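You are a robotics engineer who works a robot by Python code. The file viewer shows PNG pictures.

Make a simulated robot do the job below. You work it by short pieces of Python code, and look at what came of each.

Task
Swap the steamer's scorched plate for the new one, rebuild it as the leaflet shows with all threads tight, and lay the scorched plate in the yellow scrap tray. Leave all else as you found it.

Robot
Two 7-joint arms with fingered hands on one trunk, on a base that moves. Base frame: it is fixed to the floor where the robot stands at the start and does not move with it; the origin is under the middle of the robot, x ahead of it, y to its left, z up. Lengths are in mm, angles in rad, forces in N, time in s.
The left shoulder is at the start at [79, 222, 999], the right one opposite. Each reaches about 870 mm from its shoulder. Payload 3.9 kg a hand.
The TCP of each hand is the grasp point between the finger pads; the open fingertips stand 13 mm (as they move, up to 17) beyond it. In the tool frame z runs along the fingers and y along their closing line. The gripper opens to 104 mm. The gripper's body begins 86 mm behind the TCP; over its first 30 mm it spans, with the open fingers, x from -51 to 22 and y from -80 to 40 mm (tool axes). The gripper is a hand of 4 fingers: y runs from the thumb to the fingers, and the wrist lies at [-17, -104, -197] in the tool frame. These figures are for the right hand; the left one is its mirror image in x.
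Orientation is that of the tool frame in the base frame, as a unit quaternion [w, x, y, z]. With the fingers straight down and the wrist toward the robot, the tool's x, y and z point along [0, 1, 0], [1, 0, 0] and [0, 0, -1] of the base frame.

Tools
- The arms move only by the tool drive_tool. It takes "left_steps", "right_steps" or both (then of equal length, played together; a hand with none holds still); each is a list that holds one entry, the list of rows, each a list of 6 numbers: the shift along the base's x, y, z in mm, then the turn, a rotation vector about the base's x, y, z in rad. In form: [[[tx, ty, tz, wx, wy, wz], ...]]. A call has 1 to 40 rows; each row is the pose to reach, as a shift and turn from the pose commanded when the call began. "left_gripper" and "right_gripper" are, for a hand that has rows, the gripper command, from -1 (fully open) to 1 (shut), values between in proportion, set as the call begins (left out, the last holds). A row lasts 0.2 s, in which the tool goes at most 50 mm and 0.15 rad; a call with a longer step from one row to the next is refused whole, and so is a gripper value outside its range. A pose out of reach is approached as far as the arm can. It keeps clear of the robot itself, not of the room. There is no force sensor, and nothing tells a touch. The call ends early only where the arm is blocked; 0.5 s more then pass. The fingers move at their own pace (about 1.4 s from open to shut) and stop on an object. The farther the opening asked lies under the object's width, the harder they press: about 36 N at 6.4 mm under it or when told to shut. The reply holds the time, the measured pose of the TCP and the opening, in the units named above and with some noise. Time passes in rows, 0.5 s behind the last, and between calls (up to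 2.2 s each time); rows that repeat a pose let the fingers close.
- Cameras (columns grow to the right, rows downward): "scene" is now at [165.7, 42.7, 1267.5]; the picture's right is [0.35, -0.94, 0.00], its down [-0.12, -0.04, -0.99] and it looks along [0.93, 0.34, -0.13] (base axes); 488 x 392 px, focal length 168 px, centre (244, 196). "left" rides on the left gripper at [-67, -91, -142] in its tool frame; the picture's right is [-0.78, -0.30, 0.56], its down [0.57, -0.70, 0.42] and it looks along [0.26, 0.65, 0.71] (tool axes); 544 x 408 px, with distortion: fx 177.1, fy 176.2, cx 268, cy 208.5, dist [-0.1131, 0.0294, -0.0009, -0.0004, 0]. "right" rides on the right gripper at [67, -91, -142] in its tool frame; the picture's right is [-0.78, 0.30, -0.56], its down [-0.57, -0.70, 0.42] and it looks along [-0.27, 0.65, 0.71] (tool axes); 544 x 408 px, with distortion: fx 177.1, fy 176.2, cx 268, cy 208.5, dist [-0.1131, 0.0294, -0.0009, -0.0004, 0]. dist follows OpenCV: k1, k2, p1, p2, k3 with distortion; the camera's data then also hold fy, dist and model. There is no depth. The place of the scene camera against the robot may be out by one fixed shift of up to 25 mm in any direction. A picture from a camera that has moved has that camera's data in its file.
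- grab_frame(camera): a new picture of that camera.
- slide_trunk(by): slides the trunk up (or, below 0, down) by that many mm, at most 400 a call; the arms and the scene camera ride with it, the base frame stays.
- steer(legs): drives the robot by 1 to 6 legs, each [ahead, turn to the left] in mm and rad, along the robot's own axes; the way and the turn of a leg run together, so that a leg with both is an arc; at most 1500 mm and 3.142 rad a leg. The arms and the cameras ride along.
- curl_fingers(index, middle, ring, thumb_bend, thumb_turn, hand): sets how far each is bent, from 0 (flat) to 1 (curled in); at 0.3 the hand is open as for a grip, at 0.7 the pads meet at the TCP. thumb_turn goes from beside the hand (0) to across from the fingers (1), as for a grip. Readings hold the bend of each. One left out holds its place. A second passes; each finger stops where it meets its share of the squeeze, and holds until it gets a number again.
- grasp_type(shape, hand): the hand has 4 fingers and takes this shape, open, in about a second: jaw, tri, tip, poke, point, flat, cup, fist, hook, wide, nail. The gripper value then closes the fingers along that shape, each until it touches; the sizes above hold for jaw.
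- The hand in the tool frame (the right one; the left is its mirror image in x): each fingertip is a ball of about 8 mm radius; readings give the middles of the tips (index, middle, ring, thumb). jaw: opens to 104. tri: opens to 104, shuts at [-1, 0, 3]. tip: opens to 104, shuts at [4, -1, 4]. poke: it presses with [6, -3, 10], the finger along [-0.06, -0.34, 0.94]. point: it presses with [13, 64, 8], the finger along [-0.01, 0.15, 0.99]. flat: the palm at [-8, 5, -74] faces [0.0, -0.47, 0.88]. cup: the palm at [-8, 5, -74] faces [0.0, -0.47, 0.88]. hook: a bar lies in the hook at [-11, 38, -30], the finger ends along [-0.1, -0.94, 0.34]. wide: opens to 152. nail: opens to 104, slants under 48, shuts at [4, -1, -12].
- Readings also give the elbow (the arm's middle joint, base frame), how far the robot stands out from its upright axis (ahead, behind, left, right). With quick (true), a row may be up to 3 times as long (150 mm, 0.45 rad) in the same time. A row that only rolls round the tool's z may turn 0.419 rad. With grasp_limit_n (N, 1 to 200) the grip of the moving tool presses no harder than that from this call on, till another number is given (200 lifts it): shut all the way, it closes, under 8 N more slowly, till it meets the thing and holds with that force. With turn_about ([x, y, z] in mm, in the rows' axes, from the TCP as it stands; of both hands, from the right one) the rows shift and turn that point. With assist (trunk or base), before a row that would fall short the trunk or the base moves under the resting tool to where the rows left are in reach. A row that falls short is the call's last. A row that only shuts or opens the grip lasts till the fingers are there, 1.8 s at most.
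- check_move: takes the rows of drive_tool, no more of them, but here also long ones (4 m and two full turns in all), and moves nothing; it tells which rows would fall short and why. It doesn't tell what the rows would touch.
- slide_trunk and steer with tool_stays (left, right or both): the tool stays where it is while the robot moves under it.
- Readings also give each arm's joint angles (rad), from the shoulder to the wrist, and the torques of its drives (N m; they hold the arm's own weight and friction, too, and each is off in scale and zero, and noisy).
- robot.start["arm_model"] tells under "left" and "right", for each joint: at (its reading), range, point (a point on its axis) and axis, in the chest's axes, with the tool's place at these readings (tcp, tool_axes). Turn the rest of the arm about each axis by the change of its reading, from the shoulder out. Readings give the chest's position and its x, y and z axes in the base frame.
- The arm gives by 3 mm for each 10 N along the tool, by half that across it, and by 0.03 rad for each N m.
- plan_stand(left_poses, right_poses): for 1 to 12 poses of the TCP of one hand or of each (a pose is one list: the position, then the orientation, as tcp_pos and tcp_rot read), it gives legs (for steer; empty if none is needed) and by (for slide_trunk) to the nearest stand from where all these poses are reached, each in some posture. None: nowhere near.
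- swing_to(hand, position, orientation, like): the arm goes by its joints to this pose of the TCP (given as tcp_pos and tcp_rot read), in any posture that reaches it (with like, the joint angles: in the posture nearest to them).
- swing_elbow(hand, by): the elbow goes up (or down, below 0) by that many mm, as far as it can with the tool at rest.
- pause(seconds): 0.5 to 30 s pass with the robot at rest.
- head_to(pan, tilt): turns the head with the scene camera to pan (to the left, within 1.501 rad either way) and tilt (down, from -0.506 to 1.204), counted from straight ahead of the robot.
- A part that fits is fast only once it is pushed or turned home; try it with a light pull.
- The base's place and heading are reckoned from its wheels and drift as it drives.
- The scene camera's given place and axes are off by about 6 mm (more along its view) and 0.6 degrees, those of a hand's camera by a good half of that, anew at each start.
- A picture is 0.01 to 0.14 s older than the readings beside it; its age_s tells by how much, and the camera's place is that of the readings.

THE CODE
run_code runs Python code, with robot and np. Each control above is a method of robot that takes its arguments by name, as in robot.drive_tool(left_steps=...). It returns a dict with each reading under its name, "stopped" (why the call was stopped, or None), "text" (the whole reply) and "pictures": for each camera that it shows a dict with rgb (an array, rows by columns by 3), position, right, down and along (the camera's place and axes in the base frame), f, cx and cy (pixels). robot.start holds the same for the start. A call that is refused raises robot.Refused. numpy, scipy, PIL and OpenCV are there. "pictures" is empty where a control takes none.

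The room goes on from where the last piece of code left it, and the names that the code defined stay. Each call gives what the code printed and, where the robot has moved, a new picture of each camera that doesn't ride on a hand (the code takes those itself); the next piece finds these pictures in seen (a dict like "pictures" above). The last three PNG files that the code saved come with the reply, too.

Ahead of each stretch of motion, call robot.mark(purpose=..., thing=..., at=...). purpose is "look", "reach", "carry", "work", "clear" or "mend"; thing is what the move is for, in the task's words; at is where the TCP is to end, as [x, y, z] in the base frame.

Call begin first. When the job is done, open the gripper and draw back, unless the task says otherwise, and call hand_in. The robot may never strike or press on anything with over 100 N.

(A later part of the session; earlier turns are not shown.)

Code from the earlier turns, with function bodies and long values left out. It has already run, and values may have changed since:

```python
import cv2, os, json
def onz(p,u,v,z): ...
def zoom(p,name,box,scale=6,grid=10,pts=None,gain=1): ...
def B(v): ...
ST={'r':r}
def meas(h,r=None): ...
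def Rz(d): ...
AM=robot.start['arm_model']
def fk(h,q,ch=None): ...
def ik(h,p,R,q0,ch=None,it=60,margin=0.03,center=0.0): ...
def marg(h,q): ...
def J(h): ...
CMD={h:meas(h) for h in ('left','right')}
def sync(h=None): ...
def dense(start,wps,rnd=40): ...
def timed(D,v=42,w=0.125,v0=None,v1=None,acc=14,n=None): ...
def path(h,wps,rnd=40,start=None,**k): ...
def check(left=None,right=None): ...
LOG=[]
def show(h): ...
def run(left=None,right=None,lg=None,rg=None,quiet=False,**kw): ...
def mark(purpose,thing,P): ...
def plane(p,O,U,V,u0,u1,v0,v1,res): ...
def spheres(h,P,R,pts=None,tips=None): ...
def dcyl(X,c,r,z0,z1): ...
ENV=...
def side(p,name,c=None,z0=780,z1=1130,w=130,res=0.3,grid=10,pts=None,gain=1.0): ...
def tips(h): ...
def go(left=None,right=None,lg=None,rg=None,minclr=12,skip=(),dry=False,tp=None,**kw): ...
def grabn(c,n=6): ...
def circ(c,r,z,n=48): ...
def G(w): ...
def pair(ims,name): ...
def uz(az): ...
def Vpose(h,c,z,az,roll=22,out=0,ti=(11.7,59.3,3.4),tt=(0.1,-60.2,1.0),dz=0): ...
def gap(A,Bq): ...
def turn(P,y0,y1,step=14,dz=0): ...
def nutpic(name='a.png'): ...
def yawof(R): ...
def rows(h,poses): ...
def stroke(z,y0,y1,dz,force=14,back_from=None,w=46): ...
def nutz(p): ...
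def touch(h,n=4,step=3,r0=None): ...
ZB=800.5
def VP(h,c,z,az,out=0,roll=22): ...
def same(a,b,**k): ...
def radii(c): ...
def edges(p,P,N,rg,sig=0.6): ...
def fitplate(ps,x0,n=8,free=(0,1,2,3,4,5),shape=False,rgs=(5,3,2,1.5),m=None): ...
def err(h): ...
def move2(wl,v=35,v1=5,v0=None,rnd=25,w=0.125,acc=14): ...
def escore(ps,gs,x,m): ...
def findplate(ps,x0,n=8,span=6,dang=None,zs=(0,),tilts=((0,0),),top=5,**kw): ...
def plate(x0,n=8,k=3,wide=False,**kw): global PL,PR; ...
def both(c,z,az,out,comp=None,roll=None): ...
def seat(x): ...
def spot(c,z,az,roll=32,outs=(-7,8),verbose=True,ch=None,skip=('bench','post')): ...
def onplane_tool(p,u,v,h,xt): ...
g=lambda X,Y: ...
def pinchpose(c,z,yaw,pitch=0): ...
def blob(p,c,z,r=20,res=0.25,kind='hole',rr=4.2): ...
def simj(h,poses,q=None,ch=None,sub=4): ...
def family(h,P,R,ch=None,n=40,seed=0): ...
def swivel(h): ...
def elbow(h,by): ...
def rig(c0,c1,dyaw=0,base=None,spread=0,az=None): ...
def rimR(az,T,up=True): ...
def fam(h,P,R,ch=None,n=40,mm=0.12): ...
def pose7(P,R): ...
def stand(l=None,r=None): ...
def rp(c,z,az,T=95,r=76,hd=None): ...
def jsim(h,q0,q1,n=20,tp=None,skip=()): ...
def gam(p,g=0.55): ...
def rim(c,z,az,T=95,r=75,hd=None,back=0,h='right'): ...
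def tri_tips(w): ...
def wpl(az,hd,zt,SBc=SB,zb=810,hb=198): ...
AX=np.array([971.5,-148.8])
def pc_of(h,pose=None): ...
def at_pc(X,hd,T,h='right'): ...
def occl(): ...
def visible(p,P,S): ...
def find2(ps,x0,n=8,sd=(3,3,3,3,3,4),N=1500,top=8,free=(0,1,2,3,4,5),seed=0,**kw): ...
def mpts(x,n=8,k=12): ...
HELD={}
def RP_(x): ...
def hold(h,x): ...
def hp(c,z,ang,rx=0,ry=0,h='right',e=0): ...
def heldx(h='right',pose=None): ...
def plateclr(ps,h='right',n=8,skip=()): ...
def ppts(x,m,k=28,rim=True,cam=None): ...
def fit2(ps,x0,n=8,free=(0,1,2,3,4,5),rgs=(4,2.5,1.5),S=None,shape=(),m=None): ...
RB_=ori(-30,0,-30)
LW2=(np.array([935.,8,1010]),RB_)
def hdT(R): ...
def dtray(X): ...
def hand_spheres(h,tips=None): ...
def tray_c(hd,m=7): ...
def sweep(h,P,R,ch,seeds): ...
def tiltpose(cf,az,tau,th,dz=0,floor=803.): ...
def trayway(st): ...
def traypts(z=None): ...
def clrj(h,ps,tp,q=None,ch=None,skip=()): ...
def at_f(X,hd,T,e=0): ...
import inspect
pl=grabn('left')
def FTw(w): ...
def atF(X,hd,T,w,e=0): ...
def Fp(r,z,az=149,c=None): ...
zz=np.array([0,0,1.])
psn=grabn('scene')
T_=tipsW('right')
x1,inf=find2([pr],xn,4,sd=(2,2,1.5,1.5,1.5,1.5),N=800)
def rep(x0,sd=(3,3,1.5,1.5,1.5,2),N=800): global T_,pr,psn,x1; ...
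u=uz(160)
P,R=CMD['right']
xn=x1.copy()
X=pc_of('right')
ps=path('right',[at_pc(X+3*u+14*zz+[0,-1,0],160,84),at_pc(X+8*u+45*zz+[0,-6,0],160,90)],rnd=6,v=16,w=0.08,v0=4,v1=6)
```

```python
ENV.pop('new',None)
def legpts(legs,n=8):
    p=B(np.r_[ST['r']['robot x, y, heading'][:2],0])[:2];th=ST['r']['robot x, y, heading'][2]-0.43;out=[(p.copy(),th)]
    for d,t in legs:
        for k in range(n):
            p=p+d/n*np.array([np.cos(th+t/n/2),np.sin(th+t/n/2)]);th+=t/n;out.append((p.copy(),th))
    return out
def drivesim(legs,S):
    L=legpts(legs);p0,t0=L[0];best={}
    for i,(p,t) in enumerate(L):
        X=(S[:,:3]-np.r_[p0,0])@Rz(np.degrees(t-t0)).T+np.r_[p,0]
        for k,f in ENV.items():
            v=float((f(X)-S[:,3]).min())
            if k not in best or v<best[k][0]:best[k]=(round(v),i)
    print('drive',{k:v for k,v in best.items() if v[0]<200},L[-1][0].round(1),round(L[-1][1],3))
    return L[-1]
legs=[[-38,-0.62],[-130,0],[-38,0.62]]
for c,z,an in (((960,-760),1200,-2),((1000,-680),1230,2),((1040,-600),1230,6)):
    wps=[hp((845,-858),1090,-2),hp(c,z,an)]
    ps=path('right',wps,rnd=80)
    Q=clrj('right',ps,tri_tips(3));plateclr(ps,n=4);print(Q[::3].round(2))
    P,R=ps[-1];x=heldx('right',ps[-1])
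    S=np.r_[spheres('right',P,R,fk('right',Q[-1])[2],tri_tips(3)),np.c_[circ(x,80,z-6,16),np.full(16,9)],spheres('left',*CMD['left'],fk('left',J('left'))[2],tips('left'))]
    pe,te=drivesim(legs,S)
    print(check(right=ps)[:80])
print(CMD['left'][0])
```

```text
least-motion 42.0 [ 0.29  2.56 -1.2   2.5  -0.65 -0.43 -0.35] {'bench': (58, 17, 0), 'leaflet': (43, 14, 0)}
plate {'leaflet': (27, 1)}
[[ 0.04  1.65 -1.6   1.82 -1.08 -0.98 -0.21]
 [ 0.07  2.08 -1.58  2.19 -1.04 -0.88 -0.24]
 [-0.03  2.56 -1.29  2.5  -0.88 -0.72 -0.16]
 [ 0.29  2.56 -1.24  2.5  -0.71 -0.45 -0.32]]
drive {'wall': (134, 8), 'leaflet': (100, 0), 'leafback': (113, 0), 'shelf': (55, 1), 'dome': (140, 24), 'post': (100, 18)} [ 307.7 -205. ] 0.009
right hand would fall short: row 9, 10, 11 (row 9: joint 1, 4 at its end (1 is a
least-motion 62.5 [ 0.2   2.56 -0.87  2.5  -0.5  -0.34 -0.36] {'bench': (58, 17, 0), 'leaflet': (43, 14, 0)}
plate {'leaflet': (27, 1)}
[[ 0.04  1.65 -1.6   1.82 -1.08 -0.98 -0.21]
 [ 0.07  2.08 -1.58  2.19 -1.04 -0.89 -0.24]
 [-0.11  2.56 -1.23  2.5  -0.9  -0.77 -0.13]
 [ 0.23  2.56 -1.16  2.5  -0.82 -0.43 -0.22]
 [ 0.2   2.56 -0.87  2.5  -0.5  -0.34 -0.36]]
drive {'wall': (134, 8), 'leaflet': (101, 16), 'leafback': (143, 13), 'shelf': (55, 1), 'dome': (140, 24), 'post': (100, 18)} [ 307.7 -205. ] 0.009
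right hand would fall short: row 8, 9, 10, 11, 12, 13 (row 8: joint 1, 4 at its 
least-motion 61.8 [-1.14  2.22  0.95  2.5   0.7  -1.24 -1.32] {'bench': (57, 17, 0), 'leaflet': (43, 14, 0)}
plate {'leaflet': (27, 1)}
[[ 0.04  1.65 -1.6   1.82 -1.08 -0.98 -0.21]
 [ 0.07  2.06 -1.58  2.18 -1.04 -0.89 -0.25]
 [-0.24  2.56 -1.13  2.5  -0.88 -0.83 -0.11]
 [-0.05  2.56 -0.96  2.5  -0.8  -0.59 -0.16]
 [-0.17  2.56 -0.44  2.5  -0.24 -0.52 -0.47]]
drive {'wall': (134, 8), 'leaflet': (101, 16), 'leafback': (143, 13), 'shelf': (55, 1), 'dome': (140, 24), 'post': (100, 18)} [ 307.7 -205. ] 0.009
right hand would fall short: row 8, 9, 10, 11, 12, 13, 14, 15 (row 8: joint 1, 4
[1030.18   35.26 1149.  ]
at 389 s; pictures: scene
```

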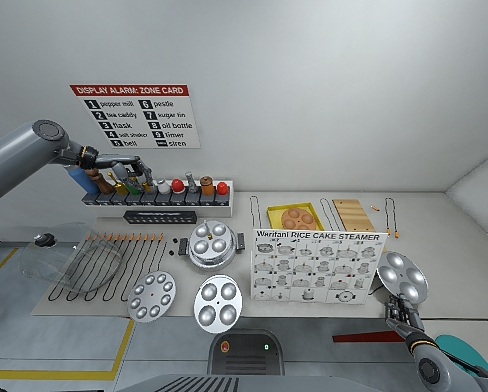

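```python
print(onz(pl,492,150,801).round(),onz(pl,520,160,801).round(),onz(pl,510,175,810).round())
pr=grabn('right');zoom(gam(pr),'a.png',(0,0,544,408),2,50)
zoom(gam(pl),'b.png',(420,60,544,240),6,20)
for c,z,an in (((850,-860),1050,-2),((980,-850),1130,2),((1040,-830),1180,6),((1080,-800),1200,6),((1060,-760),1180,6)):
    wps=[hp((860,-860),980,-2),hp(c,z,an)]
    ps=path('right',wps,rnd=60)
    Q=clrj('right',ps,tri_tips(3));plateclr(ps,n=4)
    P,R=ps[-1];x=heldx('right',ps[-1])
    S=np.r_[spheres('right',P,R,fk('right',Q[-1])[2],tri_tips(3)),np.c_[circ(x,80,z-6,16),np.full(16,9)]]
    pe,te=drivesim(legs,S)
    print(check(right=ps)[:80],'\n')
```

```text
[  665. -1195.   801.] [  582. -1135.   801.] [ 612. -964.  810.]
least-motion 0.2 [ 0.1   2.21 -1.57  2.27 -1.01 -0.81 -0.26] {'bench': (57, 17, 0), 'leaflet': (41, 14, 0)}
plate {'leaflet': (29, 0)}
drive {'side': (193, 3), 'leaflet': (37, 0), 'leafback': (81, 0)} [ 307.7 -205. ] 0.009
every row is in reach
right fingertips at the last pose, as now bent (base frame 

least-motion 0.2 [ 0.28  2.33 -1.31  2.28 -0.64 -0.44 -0.5 ] {'bench': (57, 17, 0), 'leaflet': (41, 14, 0)}
plate {'leaflet': (26, 5)}
drive {'leaflet': (42, 0), 'leafback': (75, 24)} [ 307.7 -205. ] 0.009
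every row is in reach
right fingertips at the last pose, as now bent (base frame 

least-motion 0.2 [ 0.25  2.37 -1.08  2.25 -0.39 -0.3  -0.67] {'bench': (57, 17, 0), 'leaflet': (30, 14, 7)}
plate {'leaflet': (20, 5)}
drive {'leaflet': (66, 0), 'leafback': (109, 0)} [ 307.7 -205. ] 0.009
every row is in reach
right fingertips at the last pose, as now bent (base frame 

least-motion 0.2 [ 0.16  2.32 -0.84  2.3   0.1  -0.39 -1.07] {'bench': (57, 17, 0), 'leaflet': (13, 14, 7), 'leafback': (48, 16, 6)}
plate {'leaflet': (14, 5)}
drive {'wall': (161, 0), 'leaflet': (85, 0), 'leafback': (117, 0)} [ 307.7 -205. ] 0.009
every row is in reach
right fingertips at the last pose, as now bent (base frame 

least-motion 0.2 [ 0.3   2.23 -0.97  2.44  0.12 -0.58 -1.17] {'bench': (58, 17, 0), 'leaflet': (14, 7, 6), 'leafback': (31, 15, 6)}
plate {'leaflet': (-1, 5), 'leafback': (47, 5)}
drive {'wall': (181, 0), 'leaflet': (63, 0), 'leafback': (93, 0)} [ 307.7 -205. ] 0.009
every row is in reach
right fingertips at the last pose, as now bent (base frame
at 389 s; pictures: scene, a.png, b.png
```

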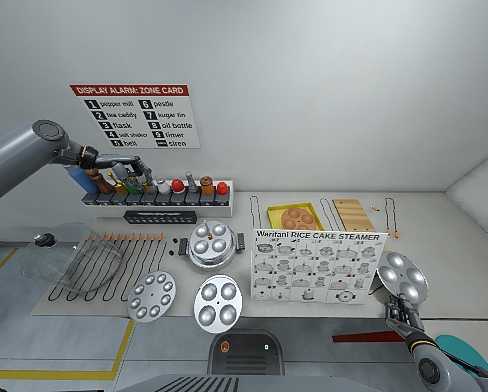

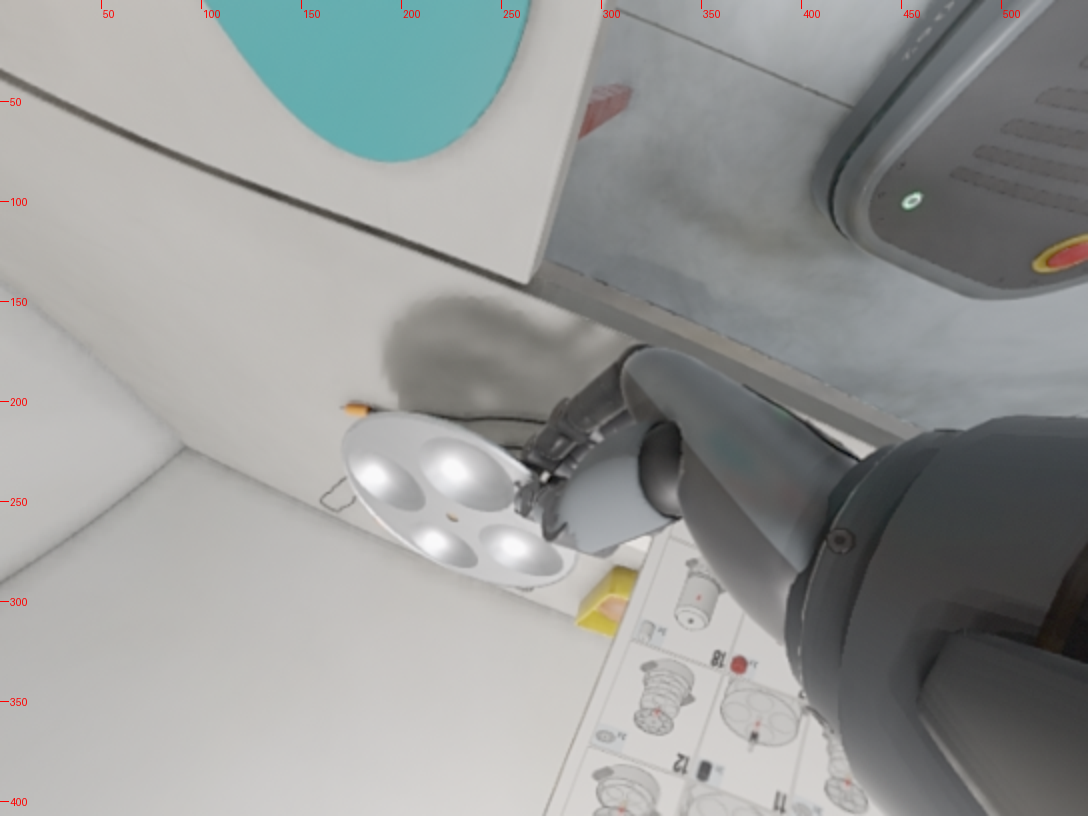

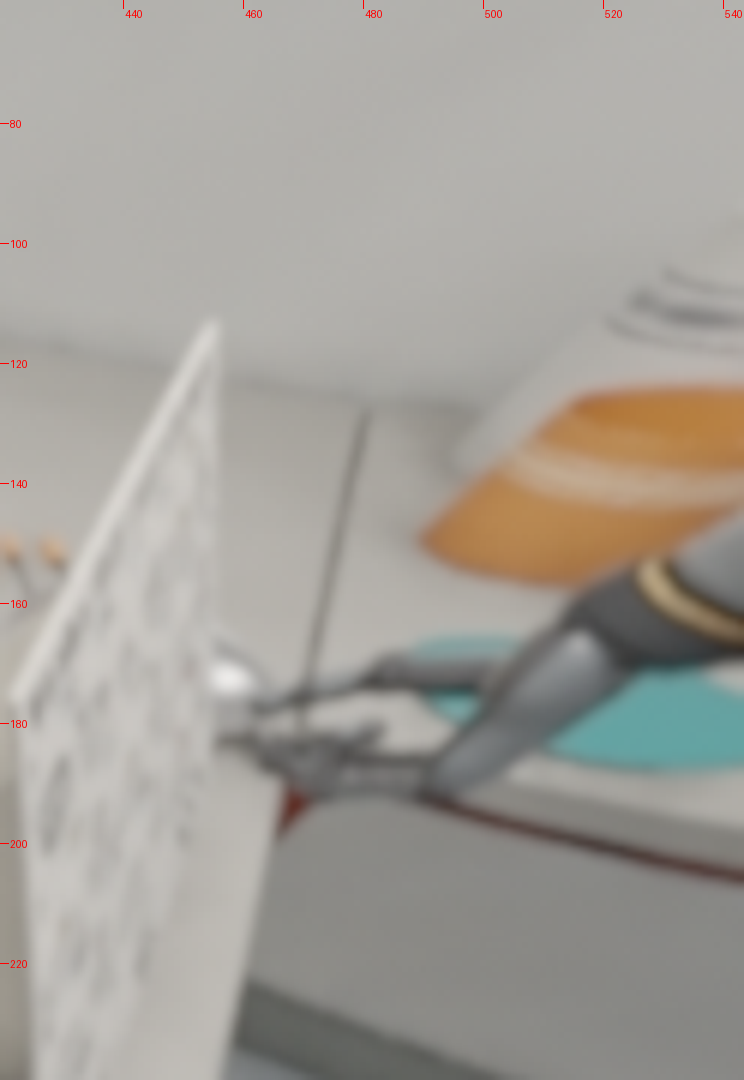

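```python
ENV['orange']=lambda X:dcyl(X,np.array([590,-1220.]),95,ZB,1000)
ps=path('right',[hp((865,-868),1000,-2),hp((1030,-850),1185,6)],rnd=70)
Q=clrj('right',ps,tri_tips(3));c_=plateclr(ps,n=4)
P,R=ps[-1];x=heldx('right',ps[-1])
S=np.r_[spheres('right',P,R,fk('right',Q[-1])[2],tri_tips(3)),np.c_[circ(x,80,1179,16),np.full(16,9)],spheres('left',*CMD['left'],fk('left',J('left'))[2],tips('left'))]
drivesim(legs,S);assert c_>20
mark('carry','new plate',hp(AX,1152,6)[0])
go(right=ps,tp={'right':tri_tips(3)})
r=robot.steer(legs=legs);ST['r']=r;LOG.append(r);print(r['stopped'],r['robot x, y, heading'],B(r['chest position']).round(1))
sync();show('left');show('right')
psn=grabn('scene');pr=grabn('right');pl=grabn('left')
zoom(gam(psn),'a.png',(0,0,488,392),2,50,pts=np.r_[mpts(heldx(),4),circ(AX,86,898.6,24)])
```

```text
least-motion 0.2 [ 0.3   2.4  -1.14  2.19 -0.63 -0.21 -0.44] {'bench': (56, 17, 0), 'leaflet': (41, 14, 0)}
plate {'leaflet': (30, 0)}
drive {'wall': (134, 8), 'leaflet': (78, 0), 'leafback': (125, 0), 'shelf': (55, 1), 'dome': (140, 24), 'post': (100, 18), 'orange': (170, 7)} [ 307.7 -205. ] 0.009
sim right 11 err 0.0 margin 0.16 q [ 0.3   2.4  -1.15  2.19 -0.63 -0.21 -0.44] elbow [ 539. -739. 1548.] {'bench': (56, 17, 0), 'leaflet': (41, 14, 0)}
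right t 392.0 P [ 960.19 -819.48 1186.3 ] dP [ 1.34 -1.32  0.46] dR [ 0.15  0.19 -0.01] open 0.0 q [ 0.3   2.41 -1.14  2.17 -0.69 -0.19 -0.36] tq [ 5.9  10.75  4.81 -2.95  0.33 -0.99 -0.02]
None [366.5, -55.8, 0.445] [ 310.4 -205.5 1352.8]
left t 397.1 P [ 851.41  133.86 1148.  ] dP [0. 0. 0.] dR [0. 0. 0.] open 9.6 q [ 0.39  1.38 -0.28  1.68  2.05 -1.16 -0.17] tq [12.82 12.88 11.56  2.13  0.01  0.27  0.06]
right t 397.1 P [ 787.75 -721.47 1184.9 ] dP [0. 0. 0.] dR [0. 0. 0.] open 0.0 q [ 0.3   2.41 -1.14  2.17 -0.7  -0.2  -0.36] tq [ 5.52 11.14  5.08 -2.27  0.45 -1.03 -0.01]
at 397 s; pictures: scene, a.png
```

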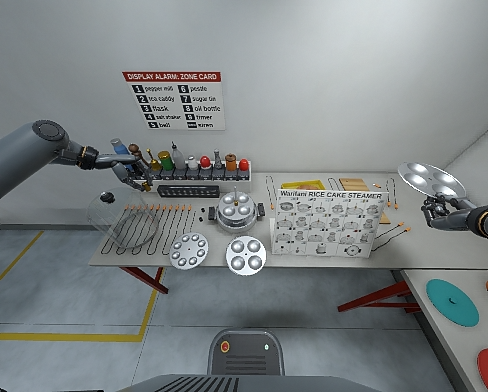

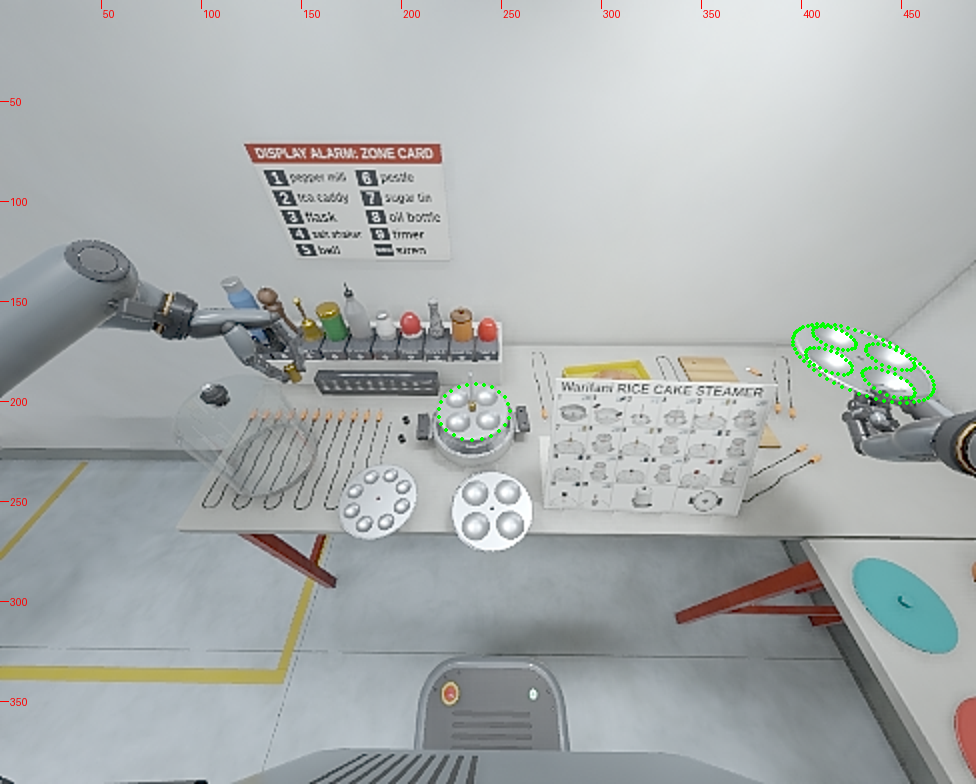

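```python
for nm,x0,n,fr in (('p2',[971.6,-148.4,898.6,0,0,50.8],4,(0,1,5)),('p4',[751,-198.5,842.3,0,0,48],4,(0,1,5)),('p7',[776.7,54.2,820.5,0,0,74],8,(0,1,5))):
    for ps_,cn in (([psn],'scene'),([pl],'left'),([pr],'right')):
        try:
            x_,inf=find2(ps_,x0,n,sd=(5,5,0,0,0,2),N=400,free=fr,top=4);print(nm,cn,(x_-x0).round(1)[[0,1,5]],inf)
        except Exception as ex: print(nm,cn,'-')
x1,inf=find2([pr,psn],heldx(),4,sd=(2,2,2,2,2,2),N=500);print(x1.round(1),heldx().round(1),inf)
ps=path('right',[hp((1010,-520),1165,6),hp(AX,1150,6)],rnd=150)
Q=clrj('right',ps,tri_tips(3));plateclr(ps,n=4);print(Q[::2].round(2));print(check(right=ps)[:200])
print(LW2[0],hdT(ps[-1][1]))
```

```text
p2 scene [1.8 3.8 0.3] {'med': 0.11, 'n': 226, 'good': 186, 'spread': np.float64(0.1)}
p2 left [0.8 1.  0.2] {'med': 0.35, 'n': 255, 'good': 175, 'spread': np.float64(0.1)}
numpy/_core/fromnumeric.py:3860: RuntimeWarning: Mean of empty slice.
  return _methods._mean(a, axis=axis, dtype=dtype,
numpy/_core/_methods.py:144: RuntimeWarning: invalid value encountered in scalar divide
  ret = ret.dtype.type(ret / rcount)
p2 right [ 2.3 -1.4  0.5] {'med': nan, 'n': 0, 'good': 0, 'spread': np.float64(3.9)}
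p4 scene [1.9 1.9 0.2] {'med': 0.25, 'n': 273, 'good': 201, 'spread': np.float64(0.0)}
p4 left [ 1.6  1.8 -0.1] {'med': 0.32, 'n': 231, 'good': 157, 'spread': np.float64(0.1)}
p4 right [ 2.3 -1.4  0.5] {'med': nan, 'n': 0, 'good': 0, 'spread': np.float64(3.9)}
p7 scene [1.9 2.8 0.3] {'med': 0.19, 'n': 260, 'good': 180, 'spread': np.float64(0.1)}
p7 left [1.3 1.3 0.2] {'med': 0.38, 'n': 284, 'good': 178, 'spread': np.float64(0.0)}
p7 right [ 2.3 -1.4  0.5] {'med': nan, 'n': 0, 'good': 0, 'spread': np.float64(3.9)}
[ 859.5 -753.  1186.     2.4   -0.5    6.6] [ 859.1 -753.  1183.9    0.2    0.     6.3] {'med': 0.26, 'n': 396, 'good': 317, 'spread': np.float64(0.0)}
least-motion 192.3 [-1.14  2.56  1.01  2.38  0.52 -0.68 -1.05] {'leaflet': (56, 14, 9)}
plate {}
[[ 0.14  2.42 -0.99  2.2  -0.57 -0.26 -0.42]
 [-0.26  2.51 -0.51  2.25 -0.2  -0.41 -0.53]
 [-0.56  2.56 -0.06  2.24  0.21 -0.57 -0.76]
 [-0.91  2.56  0.45  2.18  0.51 -0.8  -1.  ]
 [-1.14  2.56  0.81  2.17  0.61 -0.92 -1.14]
 [-1.14  2.56  0.91  2.24  0.67 -0.88 -1.18]
 [-1.14  2.56  0.99  2.29  0.7  -0.82 -1.19]
 [-1.14  2.56  0.98  2.36  0.52 -0.72 -1.05]
 [-1.14  2.56  1.01  2.38  0.52 -0.68 -1.05]]
every row is in reach
right fingertips at the last pose, as now bent (base frame): [[872.0, 262.0, 1144.0], [867.0, 280.0, 1145.0], [798.0, 285.0, 1158.0], [868.0, 269.0, 1156.0]]
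[ 935.    8. 1010.] (167.53045021123006, 85.91084656806025)
at 397 s; pictures: scene
```

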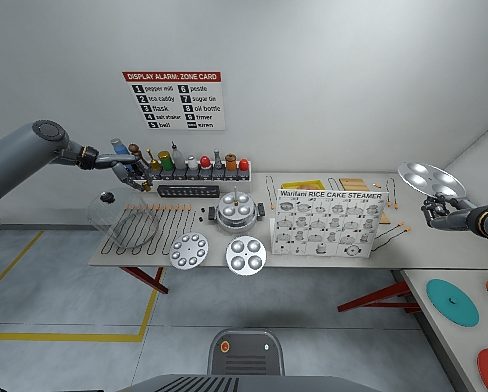

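```python
print(AM['right']['rg'].round(2).tolist());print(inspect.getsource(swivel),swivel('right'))
for q in LOG:
    if 340<q['clock']<367: print(q['clock'],np.round(q['right_joint angles'],2),meas('right',q)[0].round(),np.round(hdT(meas('right',q)[1])),B(q['right_elbow']).round())
for nm,pose in (('now',CMD['right']),('mid',hp((1010,-520),1165,6)),('post',hp(AX,1150,6)),('seat',hp(AX,1029,6))):
    print(nm)
    F=family('right',*pose,n=60)
    last=-999
    for sw,q,el in F:
        if sw-last>12 : print('  ',round(sw),q.round(2),el.round(),round(marg('right',q),2));last=sw
```

```text
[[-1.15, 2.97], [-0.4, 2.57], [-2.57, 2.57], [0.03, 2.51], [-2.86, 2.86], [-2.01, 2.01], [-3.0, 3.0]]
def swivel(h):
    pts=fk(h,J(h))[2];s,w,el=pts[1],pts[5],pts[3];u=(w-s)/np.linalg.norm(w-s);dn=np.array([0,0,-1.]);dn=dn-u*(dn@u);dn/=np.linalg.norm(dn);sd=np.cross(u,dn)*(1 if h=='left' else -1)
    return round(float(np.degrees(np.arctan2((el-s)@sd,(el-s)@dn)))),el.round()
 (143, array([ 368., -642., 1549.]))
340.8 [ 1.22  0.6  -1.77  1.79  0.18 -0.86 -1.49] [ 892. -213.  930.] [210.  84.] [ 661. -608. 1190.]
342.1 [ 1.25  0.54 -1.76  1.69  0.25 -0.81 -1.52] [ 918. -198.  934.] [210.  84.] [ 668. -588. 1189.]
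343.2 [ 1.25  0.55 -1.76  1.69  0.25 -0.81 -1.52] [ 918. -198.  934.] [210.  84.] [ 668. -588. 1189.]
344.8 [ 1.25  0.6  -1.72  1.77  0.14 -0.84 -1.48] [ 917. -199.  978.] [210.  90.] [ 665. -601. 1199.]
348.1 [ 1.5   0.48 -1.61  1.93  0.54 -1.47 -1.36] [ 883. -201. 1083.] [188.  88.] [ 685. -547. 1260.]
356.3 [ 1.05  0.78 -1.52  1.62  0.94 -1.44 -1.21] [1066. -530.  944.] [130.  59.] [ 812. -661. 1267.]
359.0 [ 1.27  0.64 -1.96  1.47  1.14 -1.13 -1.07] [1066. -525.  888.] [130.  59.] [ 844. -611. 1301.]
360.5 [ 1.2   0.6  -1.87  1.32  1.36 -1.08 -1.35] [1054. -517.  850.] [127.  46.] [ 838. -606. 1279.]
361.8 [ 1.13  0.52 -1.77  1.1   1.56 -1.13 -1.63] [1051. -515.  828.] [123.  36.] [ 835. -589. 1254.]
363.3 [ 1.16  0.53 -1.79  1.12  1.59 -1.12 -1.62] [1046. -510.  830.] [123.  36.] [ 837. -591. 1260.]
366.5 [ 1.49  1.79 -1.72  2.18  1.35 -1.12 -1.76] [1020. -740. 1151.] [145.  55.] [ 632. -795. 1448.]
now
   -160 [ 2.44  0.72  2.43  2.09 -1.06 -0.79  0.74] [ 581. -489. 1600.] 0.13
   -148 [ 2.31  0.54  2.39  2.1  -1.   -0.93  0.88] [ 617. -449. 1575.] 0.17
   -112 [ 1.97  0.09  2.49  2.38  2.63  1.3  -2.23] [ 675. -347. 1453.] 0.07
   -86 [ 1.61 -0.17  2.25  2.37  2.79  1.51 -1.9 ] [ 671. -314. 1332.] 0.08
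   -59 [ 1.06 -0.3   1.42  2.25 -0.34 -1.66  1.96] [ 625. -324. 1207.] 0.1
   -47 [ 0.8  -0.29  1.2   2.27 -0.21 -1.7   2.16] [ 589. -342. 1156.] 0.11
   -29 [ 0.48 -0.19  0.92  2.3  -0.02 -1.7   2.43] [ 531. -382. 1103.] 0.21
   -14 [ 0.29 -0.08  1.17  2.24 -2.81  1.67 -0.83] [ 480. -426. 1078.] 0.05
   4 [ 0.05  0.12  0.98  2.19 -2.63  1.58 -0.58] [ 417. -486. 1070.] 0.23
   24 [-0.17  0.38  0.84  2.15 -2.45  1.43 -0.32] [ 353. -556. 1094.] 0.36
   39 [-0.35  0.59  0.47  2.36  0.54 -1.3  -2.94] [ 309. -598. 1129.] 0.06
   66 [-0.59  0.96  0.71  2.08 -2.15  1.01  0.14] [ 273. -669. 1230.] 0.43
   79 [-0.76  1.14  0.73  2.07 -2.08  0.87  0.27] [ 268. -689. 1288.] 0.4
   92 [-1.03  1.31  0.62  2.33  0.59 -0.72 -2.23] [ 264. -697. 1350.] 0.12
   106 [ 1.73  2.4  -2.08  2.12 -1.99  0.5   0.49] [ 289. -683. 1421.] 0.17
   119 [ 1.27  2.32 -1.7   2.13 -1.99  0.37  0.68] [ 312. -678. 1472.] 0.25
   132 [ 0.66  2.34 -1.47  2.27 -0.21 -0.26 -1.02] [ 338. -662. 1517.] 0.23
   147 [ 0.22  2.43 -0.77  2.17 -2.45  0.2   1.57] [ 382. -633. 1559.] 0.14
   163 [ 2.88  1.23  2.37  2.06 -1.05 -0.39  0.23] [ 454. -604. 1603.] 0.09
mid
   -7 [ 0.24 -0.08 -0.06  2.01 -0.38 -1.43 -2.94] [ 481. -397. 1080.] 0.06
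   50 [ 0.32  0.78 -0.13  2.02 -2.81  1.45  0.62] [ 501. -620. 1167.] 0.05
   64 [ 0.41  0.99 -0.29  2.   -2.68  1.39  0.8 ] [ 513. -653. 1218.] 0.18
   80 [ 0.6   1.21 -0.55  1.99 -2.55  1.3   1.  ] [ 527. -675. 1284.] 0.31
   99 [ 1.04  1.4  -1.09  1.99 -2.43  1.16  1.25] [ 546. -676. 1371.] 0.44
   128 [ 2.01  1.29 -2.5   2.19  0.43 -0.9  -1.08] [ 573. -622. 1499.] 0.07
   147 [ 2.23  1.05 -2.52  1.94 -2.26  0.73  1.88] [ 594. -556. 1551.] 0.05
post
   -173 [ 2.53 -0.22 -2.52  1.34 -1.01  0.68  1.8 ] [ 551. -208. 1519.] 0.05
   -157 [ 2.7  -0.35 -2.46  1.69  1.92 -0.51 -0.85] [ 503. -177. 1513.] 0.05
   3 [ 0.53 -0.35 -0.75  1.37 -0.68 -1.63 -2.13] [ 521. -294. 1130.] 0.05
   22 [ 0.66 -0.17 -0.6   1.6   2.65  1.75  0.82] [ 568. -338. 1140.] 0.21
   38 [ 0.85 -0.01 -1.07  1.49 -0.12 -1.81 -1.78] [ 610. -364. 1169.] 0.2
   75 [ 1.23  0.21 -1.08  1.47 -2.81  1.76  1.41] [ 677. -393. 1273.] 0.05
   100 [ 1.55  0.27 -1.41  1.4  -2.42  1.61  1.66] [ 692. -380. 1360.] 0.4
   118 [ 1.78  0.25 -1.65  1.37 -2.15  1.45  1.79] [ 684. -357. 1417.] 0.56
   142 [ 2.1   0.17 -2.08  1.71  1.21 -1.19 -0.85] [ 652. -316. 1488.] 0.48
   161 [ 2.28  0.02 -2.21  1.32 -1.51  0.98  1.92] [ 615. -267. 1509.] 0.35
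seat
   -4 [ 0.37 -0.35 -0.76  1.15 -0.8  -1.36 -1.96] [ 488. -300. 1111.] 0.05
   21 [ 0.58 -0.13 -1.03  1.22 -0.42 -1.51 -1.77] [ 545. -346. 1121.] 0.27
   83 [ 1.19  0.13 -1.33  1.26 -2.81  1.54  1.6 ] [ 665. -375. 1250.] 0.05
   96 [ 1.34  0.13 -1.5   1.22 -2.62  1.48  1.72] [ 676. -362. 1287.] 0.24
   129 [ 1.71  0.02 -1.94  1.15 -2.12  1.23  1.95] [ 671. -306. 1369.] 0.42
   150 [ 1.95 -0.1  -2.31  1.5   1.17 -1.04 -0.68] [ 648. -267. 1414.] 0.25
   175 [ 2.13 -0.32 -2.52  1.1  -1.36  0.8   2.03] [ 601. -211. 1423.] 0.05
at 397 s; pictures: none, as the robot has not moved
```

```python
def swv(h,q,ch=None):
    pts=fk(h,q,ch)[2];s,w,el=pts[1],pts[5],pts[3];u=(w-s)/np.linalg.norm(w-s);dn=np.array([0,0,-1.]);dn=dn-u*(dn@u);dn/=np.linalg.norm(dn);sd=np.cross(u,dn)*(1 if h=='left' else -1)
    return round(float(np.degrees(np.arctan2((el-s)@sd,(el-s)@dn))))
def simelbow(h,by,q=None,ch=None):
    q=(J(h) if q is None else q).copy();P,R,pts,axs=fk(h,q,ch);z0=pts[3,2]
    for i in range(600):
        _,_,pts,axs=fk(h,q,ch)
        if (pts[3,2]-z0)/by>=1: break
        Jm=np.r_[np.cross(axs,P-pts).T,200*axs.T];n=np.linalg.svd(Jm)[2][-1]
        if (fk(h,q+1e-3*n,ch)[2][3,2]-pts[3,2])*by<0:n=-n
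        q2,e,_=ik(h,P,R,q+0.02*n,ch,margin=0.01)
        if marg(h,q2)<0.05: break
        q=q2
    return q
for by in (0,-60,-110):
    q0=simelbow('right',by) if by else J('right');print('by',by,q0.round(2),swv('right',q0))
    for wps in ([hp((1010,-520),1165,6),hp(AX,1150,6)],[hp((1080,-680),1170,6),hp((1080,-400),1160,6),hp(AX,1150,6)]):
        ps=path('right',wps,rnd=150)
        Q=clrj('right',ps,tri_tips(3),q=q0);print('   ',len(ps),[swv('right',q) for q in Q[::2]],round(min(marg('right',q) for q in Q),2),np.abs(np.diff(Q,axis=0)).max().round(2))
```

```text
by 0 [ 0.3   2.41 -1.14  2.17 -0.7  -0.2  -0.36] 143
least-motion 192.3 [-1.14  2.56  1.01  2.38  0.52 -0.68 -1.05] {'leaflet': (56, 14, 9)}
    17 [145, 151, 148, 137, 127, 124, 122, 121, 120] 0.01 0.3
least-motion 191.9 [-1.14  2.56  1.15  2.35  0.93 -0.71 -1.35] {'leaflet': (44, 17, 11)}
    20 [144, 147, 152, 141, 133, 129, 126, 123, 121, 120] 0.01 0.32
by -60 [ 1.03  2.33 -1.78  2.33  0.09 -0.33 -1.45] 123
least-motion 0.2 [ 1.41  0.27 -1.54  1.65  0.6  -1.7  -1.24] {'leaflet': (56, 14, 9)}
    17 [122, 116, 109, 102, 97, 93, 89, 87, 87] 0.12 0.14
least-motion 0.2 [ 1.4   0.27 -1.53  1.65  0.6  -1.71 -1.25] {'leaflet': (44, 17, 11)}
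    20 [122, 117, 110, 105, 101, 97, 94, 91, 88, 86] 0.2 0.14
by -110 [ 1.53  2.38 -2.18  2.37  0.36 -0.46 -1.89] 109
least-motion 0.2 [ 1.74  0.29 -1.8   1.69  0.91 -1.49 -1.02] {'leaflet': (56, 14, 9)}
    17 [109, 109, 112, 115, 116, 116, 115, 114, 113] 0.12 0.16
least-motion 0.2 [ 1.74  0.29 -1.81  1.7   0.92 -1.49 -1.02] {'leaflet': (44, 17, 11)}
    20 [109, 112, 116, 118, 118, 118, 117, 116, 115, 114] 0.17 0.16
at 397 s; pictures: none, as the robot has not moved
```

```python
AX=np.array([972.8,-147.0])
mark('carry','new plate',hp(AX,1150,6)[0])
elbow('right',-70)
a_=dense(CMD['right'],[hp((1015,-520),1168,6),hp(AX,1152,6)],150);b_=dense(CMD['left'],[(np.array([935,20,1106.]),RB_)])
ps=timed(a_);pls=timed(b_,n=len(ps))
Q=clrj('right',ps,tri_tips(3));plateclr(ps,n=4);print([swv('right',q) for q in Q[::2]],round(min(marg('right',q) for q in Q),2))
Ql=clrj('left',pls,tips('left'))
def hgap(pl_,ql,pr_,qr,tl=None,tr=None,ch=None):
    A=spheres('left',*pl_,fk('left',ql,ch)[2],tips('left') if tl is None else tl);Bq=spheres('right',*pr_,fk('right',qr,ch)[2],tips('right') if tr is None else tr)
    d=np.linalg.norm(A[:,None,:3]-Bq[None,:,:3],axis=2)-A[:,None,3]-Bq[None,:,3];i,j=np.unravel_index(d.argmin(),d.shape);return round(float(d.min())),int(i),int(j)
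print([hgap(pls[i],Ql[i],ps[i],Q[i]) for i in range(len(ps)-5,len(ps))])
print(check(left=pls,right=ps)[:100])
```

```text
None (121, array([ 310., -674., 1483.]))
right t 398.7 P [ 787.98 -721.46 1184.4 ] dP [ 0.22  0.01 -0.5 ] dR [0.2  0.01 0.27] open 0.0 q [ 1.09  2.33 -1.84  2.34  0.12 -0.34 -1.51] tq [ 4.16  6.21  6.64  0.28 -0.52 -0.27 -0.05]
least-motion 0.2 [ 1.46  0.28 -1.57  1.65  0.65 -1.67 -1.21] {'leaflet': (57, 14, 10)}
plate {}
[120, 116, 110, 105, 100, 97, 94, 92, 90] 0.12
least-motion 0.0 [ 0.72  1.03 -0.57  1.51  1.75 -1.09 -0.02] {}
[(201, 32, 31), (164, 0, 14), (127, 0, 14), (103, 0, 14), (92, 0, 14)]
every row is in reach
left fingertips at the last pose, as now bent (base frame): [[850.0, 398.0, 11
at 399 s; pictures: scene
```

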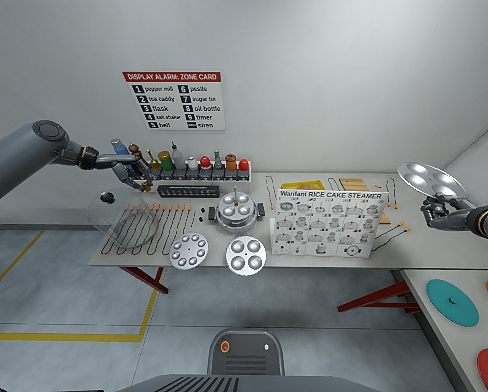

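```python
run(left=pls,right=ps)
pr=grabn('right');pl=grabn('left');psn=grabn('scene')
x1,inf=find2([pr,pl],heldx(),4,sd=(2,2,2,2,2,2),N=500);print(x1.round(1),heldx().round(1),inf)
x2,inf=find2([pr,pl],[*AX,898.6,0,0,50.8],4,sd=(3,3,0,0,0,2),N=400,free=(0,1,5),top=4);print('p2',x2.round(1),inf)
assert x1[2]>1146 and np.hypot(*(x1[:2]-x2[:2]))<12
hold('right',x1)
r=robot.slide_trunk(by=-96.);ST['r']=r;LOG.append(r);print(r['stopped'],B(r['chest position']).round(1));sync();show('left');show('right')
pr=grabn('right');pl=grabn('left');psn=grabn('scene')
x1,inf=find2([pr,pl],heldx(),4,sd=(2,2,2,2,2,2),N=500);print(x1.round(1),heldx().round(1),inf)
zoom(gam(pr),'a.png',(0,0,544,408),2,50,pts=np.r_[mpts(x1,4),[[*AX,1033]]])
zoom(gam(pl),'b.png',(0,0,544,408),2,50,pts=np.r_[mpts(x1,4),[[*AX,1033]]])
```

```text
left t 402.8 P [ 933.09   20.27 1106.9 ] dP [-1.91  0.27  0.9 ] dR [-0.13  0.19  0.13] open 9.6 q [ 0.7   1.03 -0.56  1.53  1.74 -1.09 -0.01] tq [16.31  9.54 10.92  4.43 -0.21  0.33  0.06]
right t 402.8 P [ 901.31 -113.79 1152.6 ] dP [-0.34  1.37 -0.24] dR [0.13 0.1  0.34] open 0.2 q [ 1.44  0.28 -1.56  1.66  0.63 -1.68 -1.22] tq [15.35  3.35  8.58  2.09 -1.72 -0.39 -0.08]
[ 977.1 -147.4 1149.4    2.2   -0.1    5.4] [ 972.6 -145.2 1151.6    0.1    0.1    6.3] {'med': 0.45, 'n': 368, 'good': 200, 'spread': np.float64(0.1)}
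p2 [ 973.7 -145.4  898.6    0.     0.    51.4] {'med': 0.44, 'n': 441, 'good': 259, 'spread': np.float64(0.0)}
None [ 310.  -204.8 1255.6]
left t 404.6 P [ 933.26   19.2  1011.6 ] dP [0. 0. 0.] dR [0. 0. 0.] open 9.6 q [ 0.71  1.04 -0.57  1.53  1.76 -1.09 -0.01] tq [16.31  8.85 10.59  3.82 -0.31  0.45  0.02]
right t 404.6 P [ 900.36 -114.67 1058.2 ] dP [0. 0. 0.] dR [0. 0. 0.] open 0.1 q [ 1.45  0.28 -1.56  1.66  0.65 -1.68 -1.22] tq [15.7   2.88  8.27  1.4  -1.73 -0.42  0.  ]
[ 974.  -146.7 1055.6    3.2   -0.8    6.3] [ 976.1 -148.3 1055.     2.2   -0.1    5.4] {'med': 0.37, 'n': 383, 'good': 242, 'spread': np.float64(0.1)}
at 405 s; pictures: scene, a.png, b.png
```

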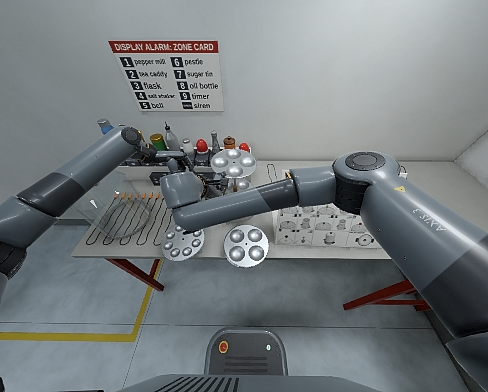

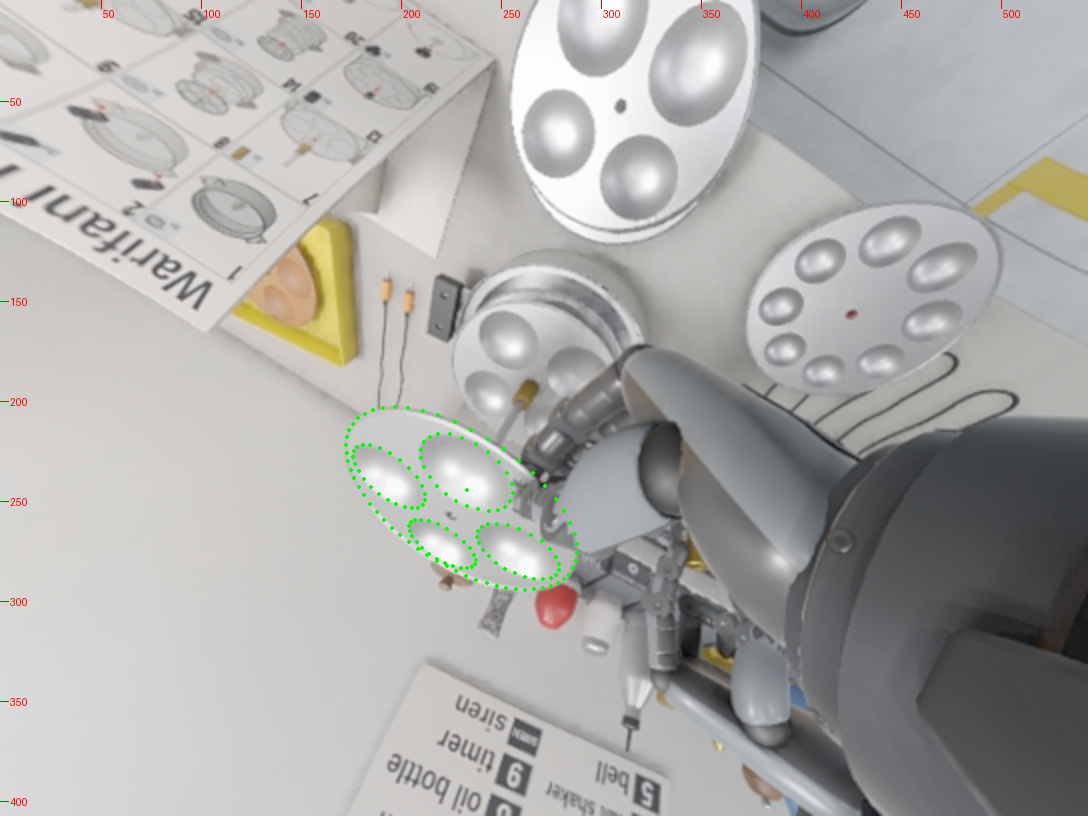

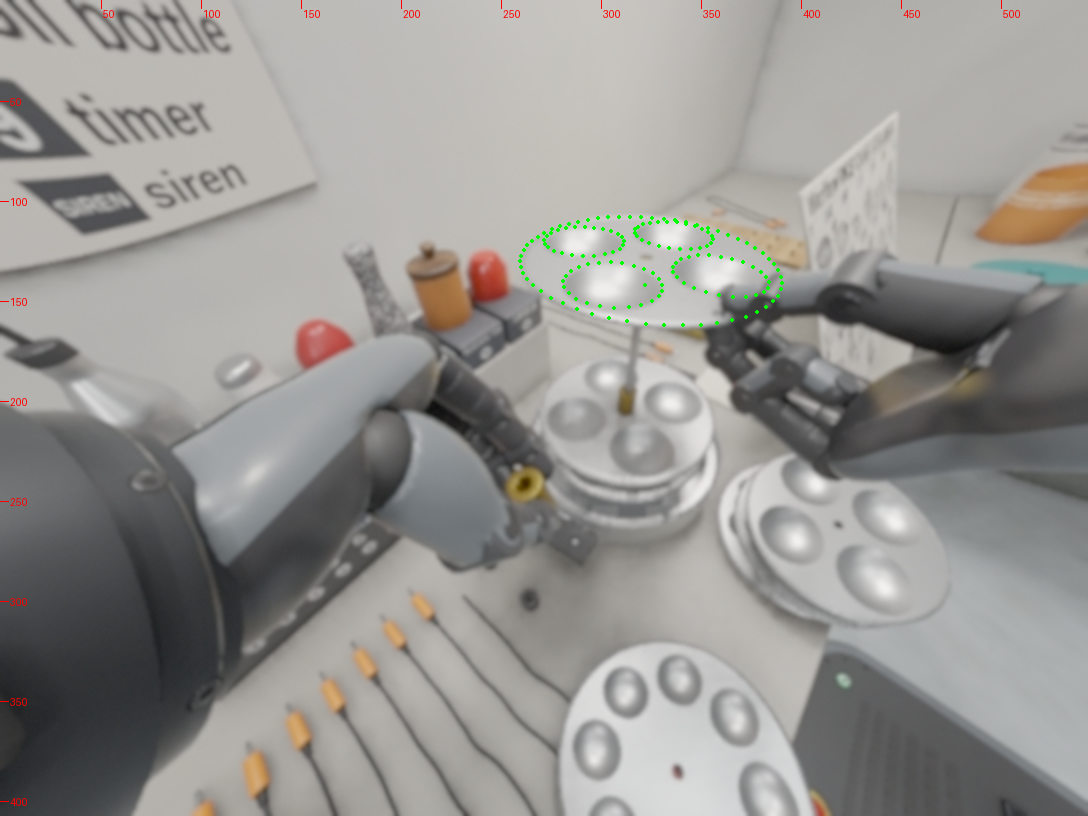

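```python
pr=grabn('right',12);pl=grabn('left',12)
ims=[side(gam(p,0.8),None,c=AX,z0=890,z1=1075,w=40,res=0.17,pts=[x1[:3]]) for p in (pr,pl)]
pair(ims,'a.png')
```

```text
at 405 s; pictures: a.png
```

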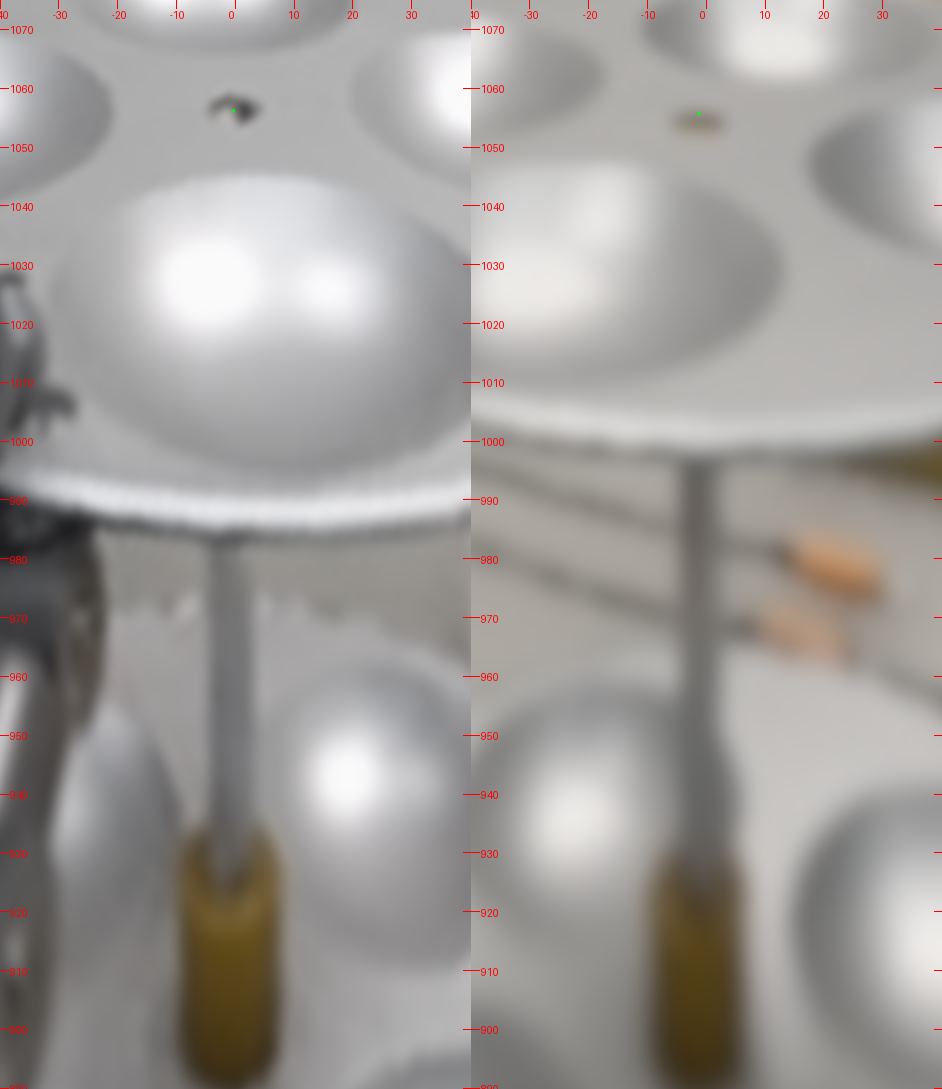

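```python
def vplane(p,c=None):
    c=AX if c is None else c;d=c-p['position'][:2];d/=np.linalg.norm(d);return np.r_[d,0],np.array([d[1],-d[0],0])
def onplane(p,Q,c=None):
    c=AX if c is None else c;n3,V=vplane(p,c);o=p['position'];t=((np.r_[c,0]-o)@n3)/((Q-o)@n3);Y=o+(Q-o)*t;return float((Y-np.r_[c,0])@V),float(Y[2])
def rodoff(p,z0,z1,hw=3.85,rg=6,c=None):
    "lateral offset of an upright rod of half-width hw, on the plane through the axis"
    c=AX if c is None else c;n3,V=vplane(p,c);w=20;res=0.1
    a=plane(p,np.r_[c,0],zz,V,z0,z1,-w,w,res).astype(np.float32)
    a=cv2.GaussianBlur(a,(0,0),5);g=np.linalg.norm(np.gradient(a,axis=1),axis=2);g=np.minimum(g,np.percentile(g,99)).mean(0);xs=np.arange(-w,w,res)[:len(g)]
    cs=np.arange(-rg,rg,0.05);s=np.sqrt(np.interp(cs-hw,xs,g)*np.interp(cs+hw,xs,g));return round(float(cs[s.argmax()]),2)
def solve2(ps,offs,c=None):
    A=np.array([vplane(p,c)[1][:2] for p in ps]);return np.linalg.lstsq(A,np.array(offs),rcond=None)[0]
def align(n,zr,zl,show_=True,N=400):
    global pr,pl,x1
    pr=grabn('right',10);pl=grabn('left',10)
    x1,inf=find2([pr,pl],heldx(),n,sd=(2,2,2,2,2,2),N=N,top=4);print('plate',x1.round(1),inf)
    o=[];H=[]
    for p,zr_ in ((pr,zr),(pl,zl)):
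        xs,inf=fit2([p],x1,n,(0,1,2,3,4,5),rgs=(2.5,1.5));h,hz=onplane(p,xs[:3]);po=rodoff(p,*zr_);o.append(po-h);H.append(xs[:3])
        print(p['cam'],'hole',round(h,2),round(hz,1),'post',po,inf)
    d=solve2([pr,pl],o);print('shift needed',d.round(2))
    if show_: pair([side(gam(p,0.8),None,c=AX,z0=900,z1=1070,w=40,res=0.17,pts=[h]) for p,h in zip((pr,pl),H)],'a.png')
    return d
d=align(4,(960,980),(970,995),False)
hold('right',x1)
print(vplane(pr)[1].round(2),vplane(pl)[1].round(2))
tgt=x1[:2]+d;print(tgt)
mark('carry','new plate',hp(tgt,929.5,6)[0])
ps=path('right',[hp(tgt,1038.5,6)],v=8,w=0.04,v0=5,v1=4);print(len(ps))
go(right=ps,tp={'right':tri_tips(3)})
d=align(4,(945,962),(955,978))
```

```text
plate [ 974.2 -146.7 1055.5    3.2   -0.8    6.3] {'med': 0.39, 'n': 391, 'good': 236, 'spread': np.float64(0.0)}
right hole -0.22 1056.5 post -0.95 {'med': 0.2, 'n': 193, 'good': 165}
left hole -1.38 1054.5 post -1.25 {'med': 0.32, 'n': 202, 'good': 144}
shift needed [-0.52  0.73]
[ 0. -1.  0.] [-0.89 -0.46  0.  ]
[ 973.64 -146.  ]
3
sim right 3 err 0.0 margin 0.36 q [ 1.6   0.25 -1.72  1.63  0.81 -1.6  -1.13] elbow [ 690. -373. 1266.] {'post': (64, 0, 1)}
right t 405.9 P [ 900.62 -111.71 1040.6 ] dP [0.58 1.74 0.12] dR [ 0.02 -0.05 -0.03] open 0.1 q [ 1.44  0.24 -1.59  1.6   0.66 -1.69 -1.24] tq [16.32  3.41  8.25  1.61 -1.56 -0.52 -0.05]
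plate [ 974.2 -145.5 1037.9   -0.4   -0.1    5.9] {'med': 0.38, 'n': 391, 'good': 253, 'spread': np.float64(0.1)}
right hole -1.26 1038.9 post 0.05 {'med': 0.19, 'n': 202, 'good': 171}
left hole -1.89 1036.6 post -1.35 {'med': 0.29, 'n': 202, 'good': 144}
shift needed [ 0.06 -1.31]
at 406 s; pictures: scene, a.png
```

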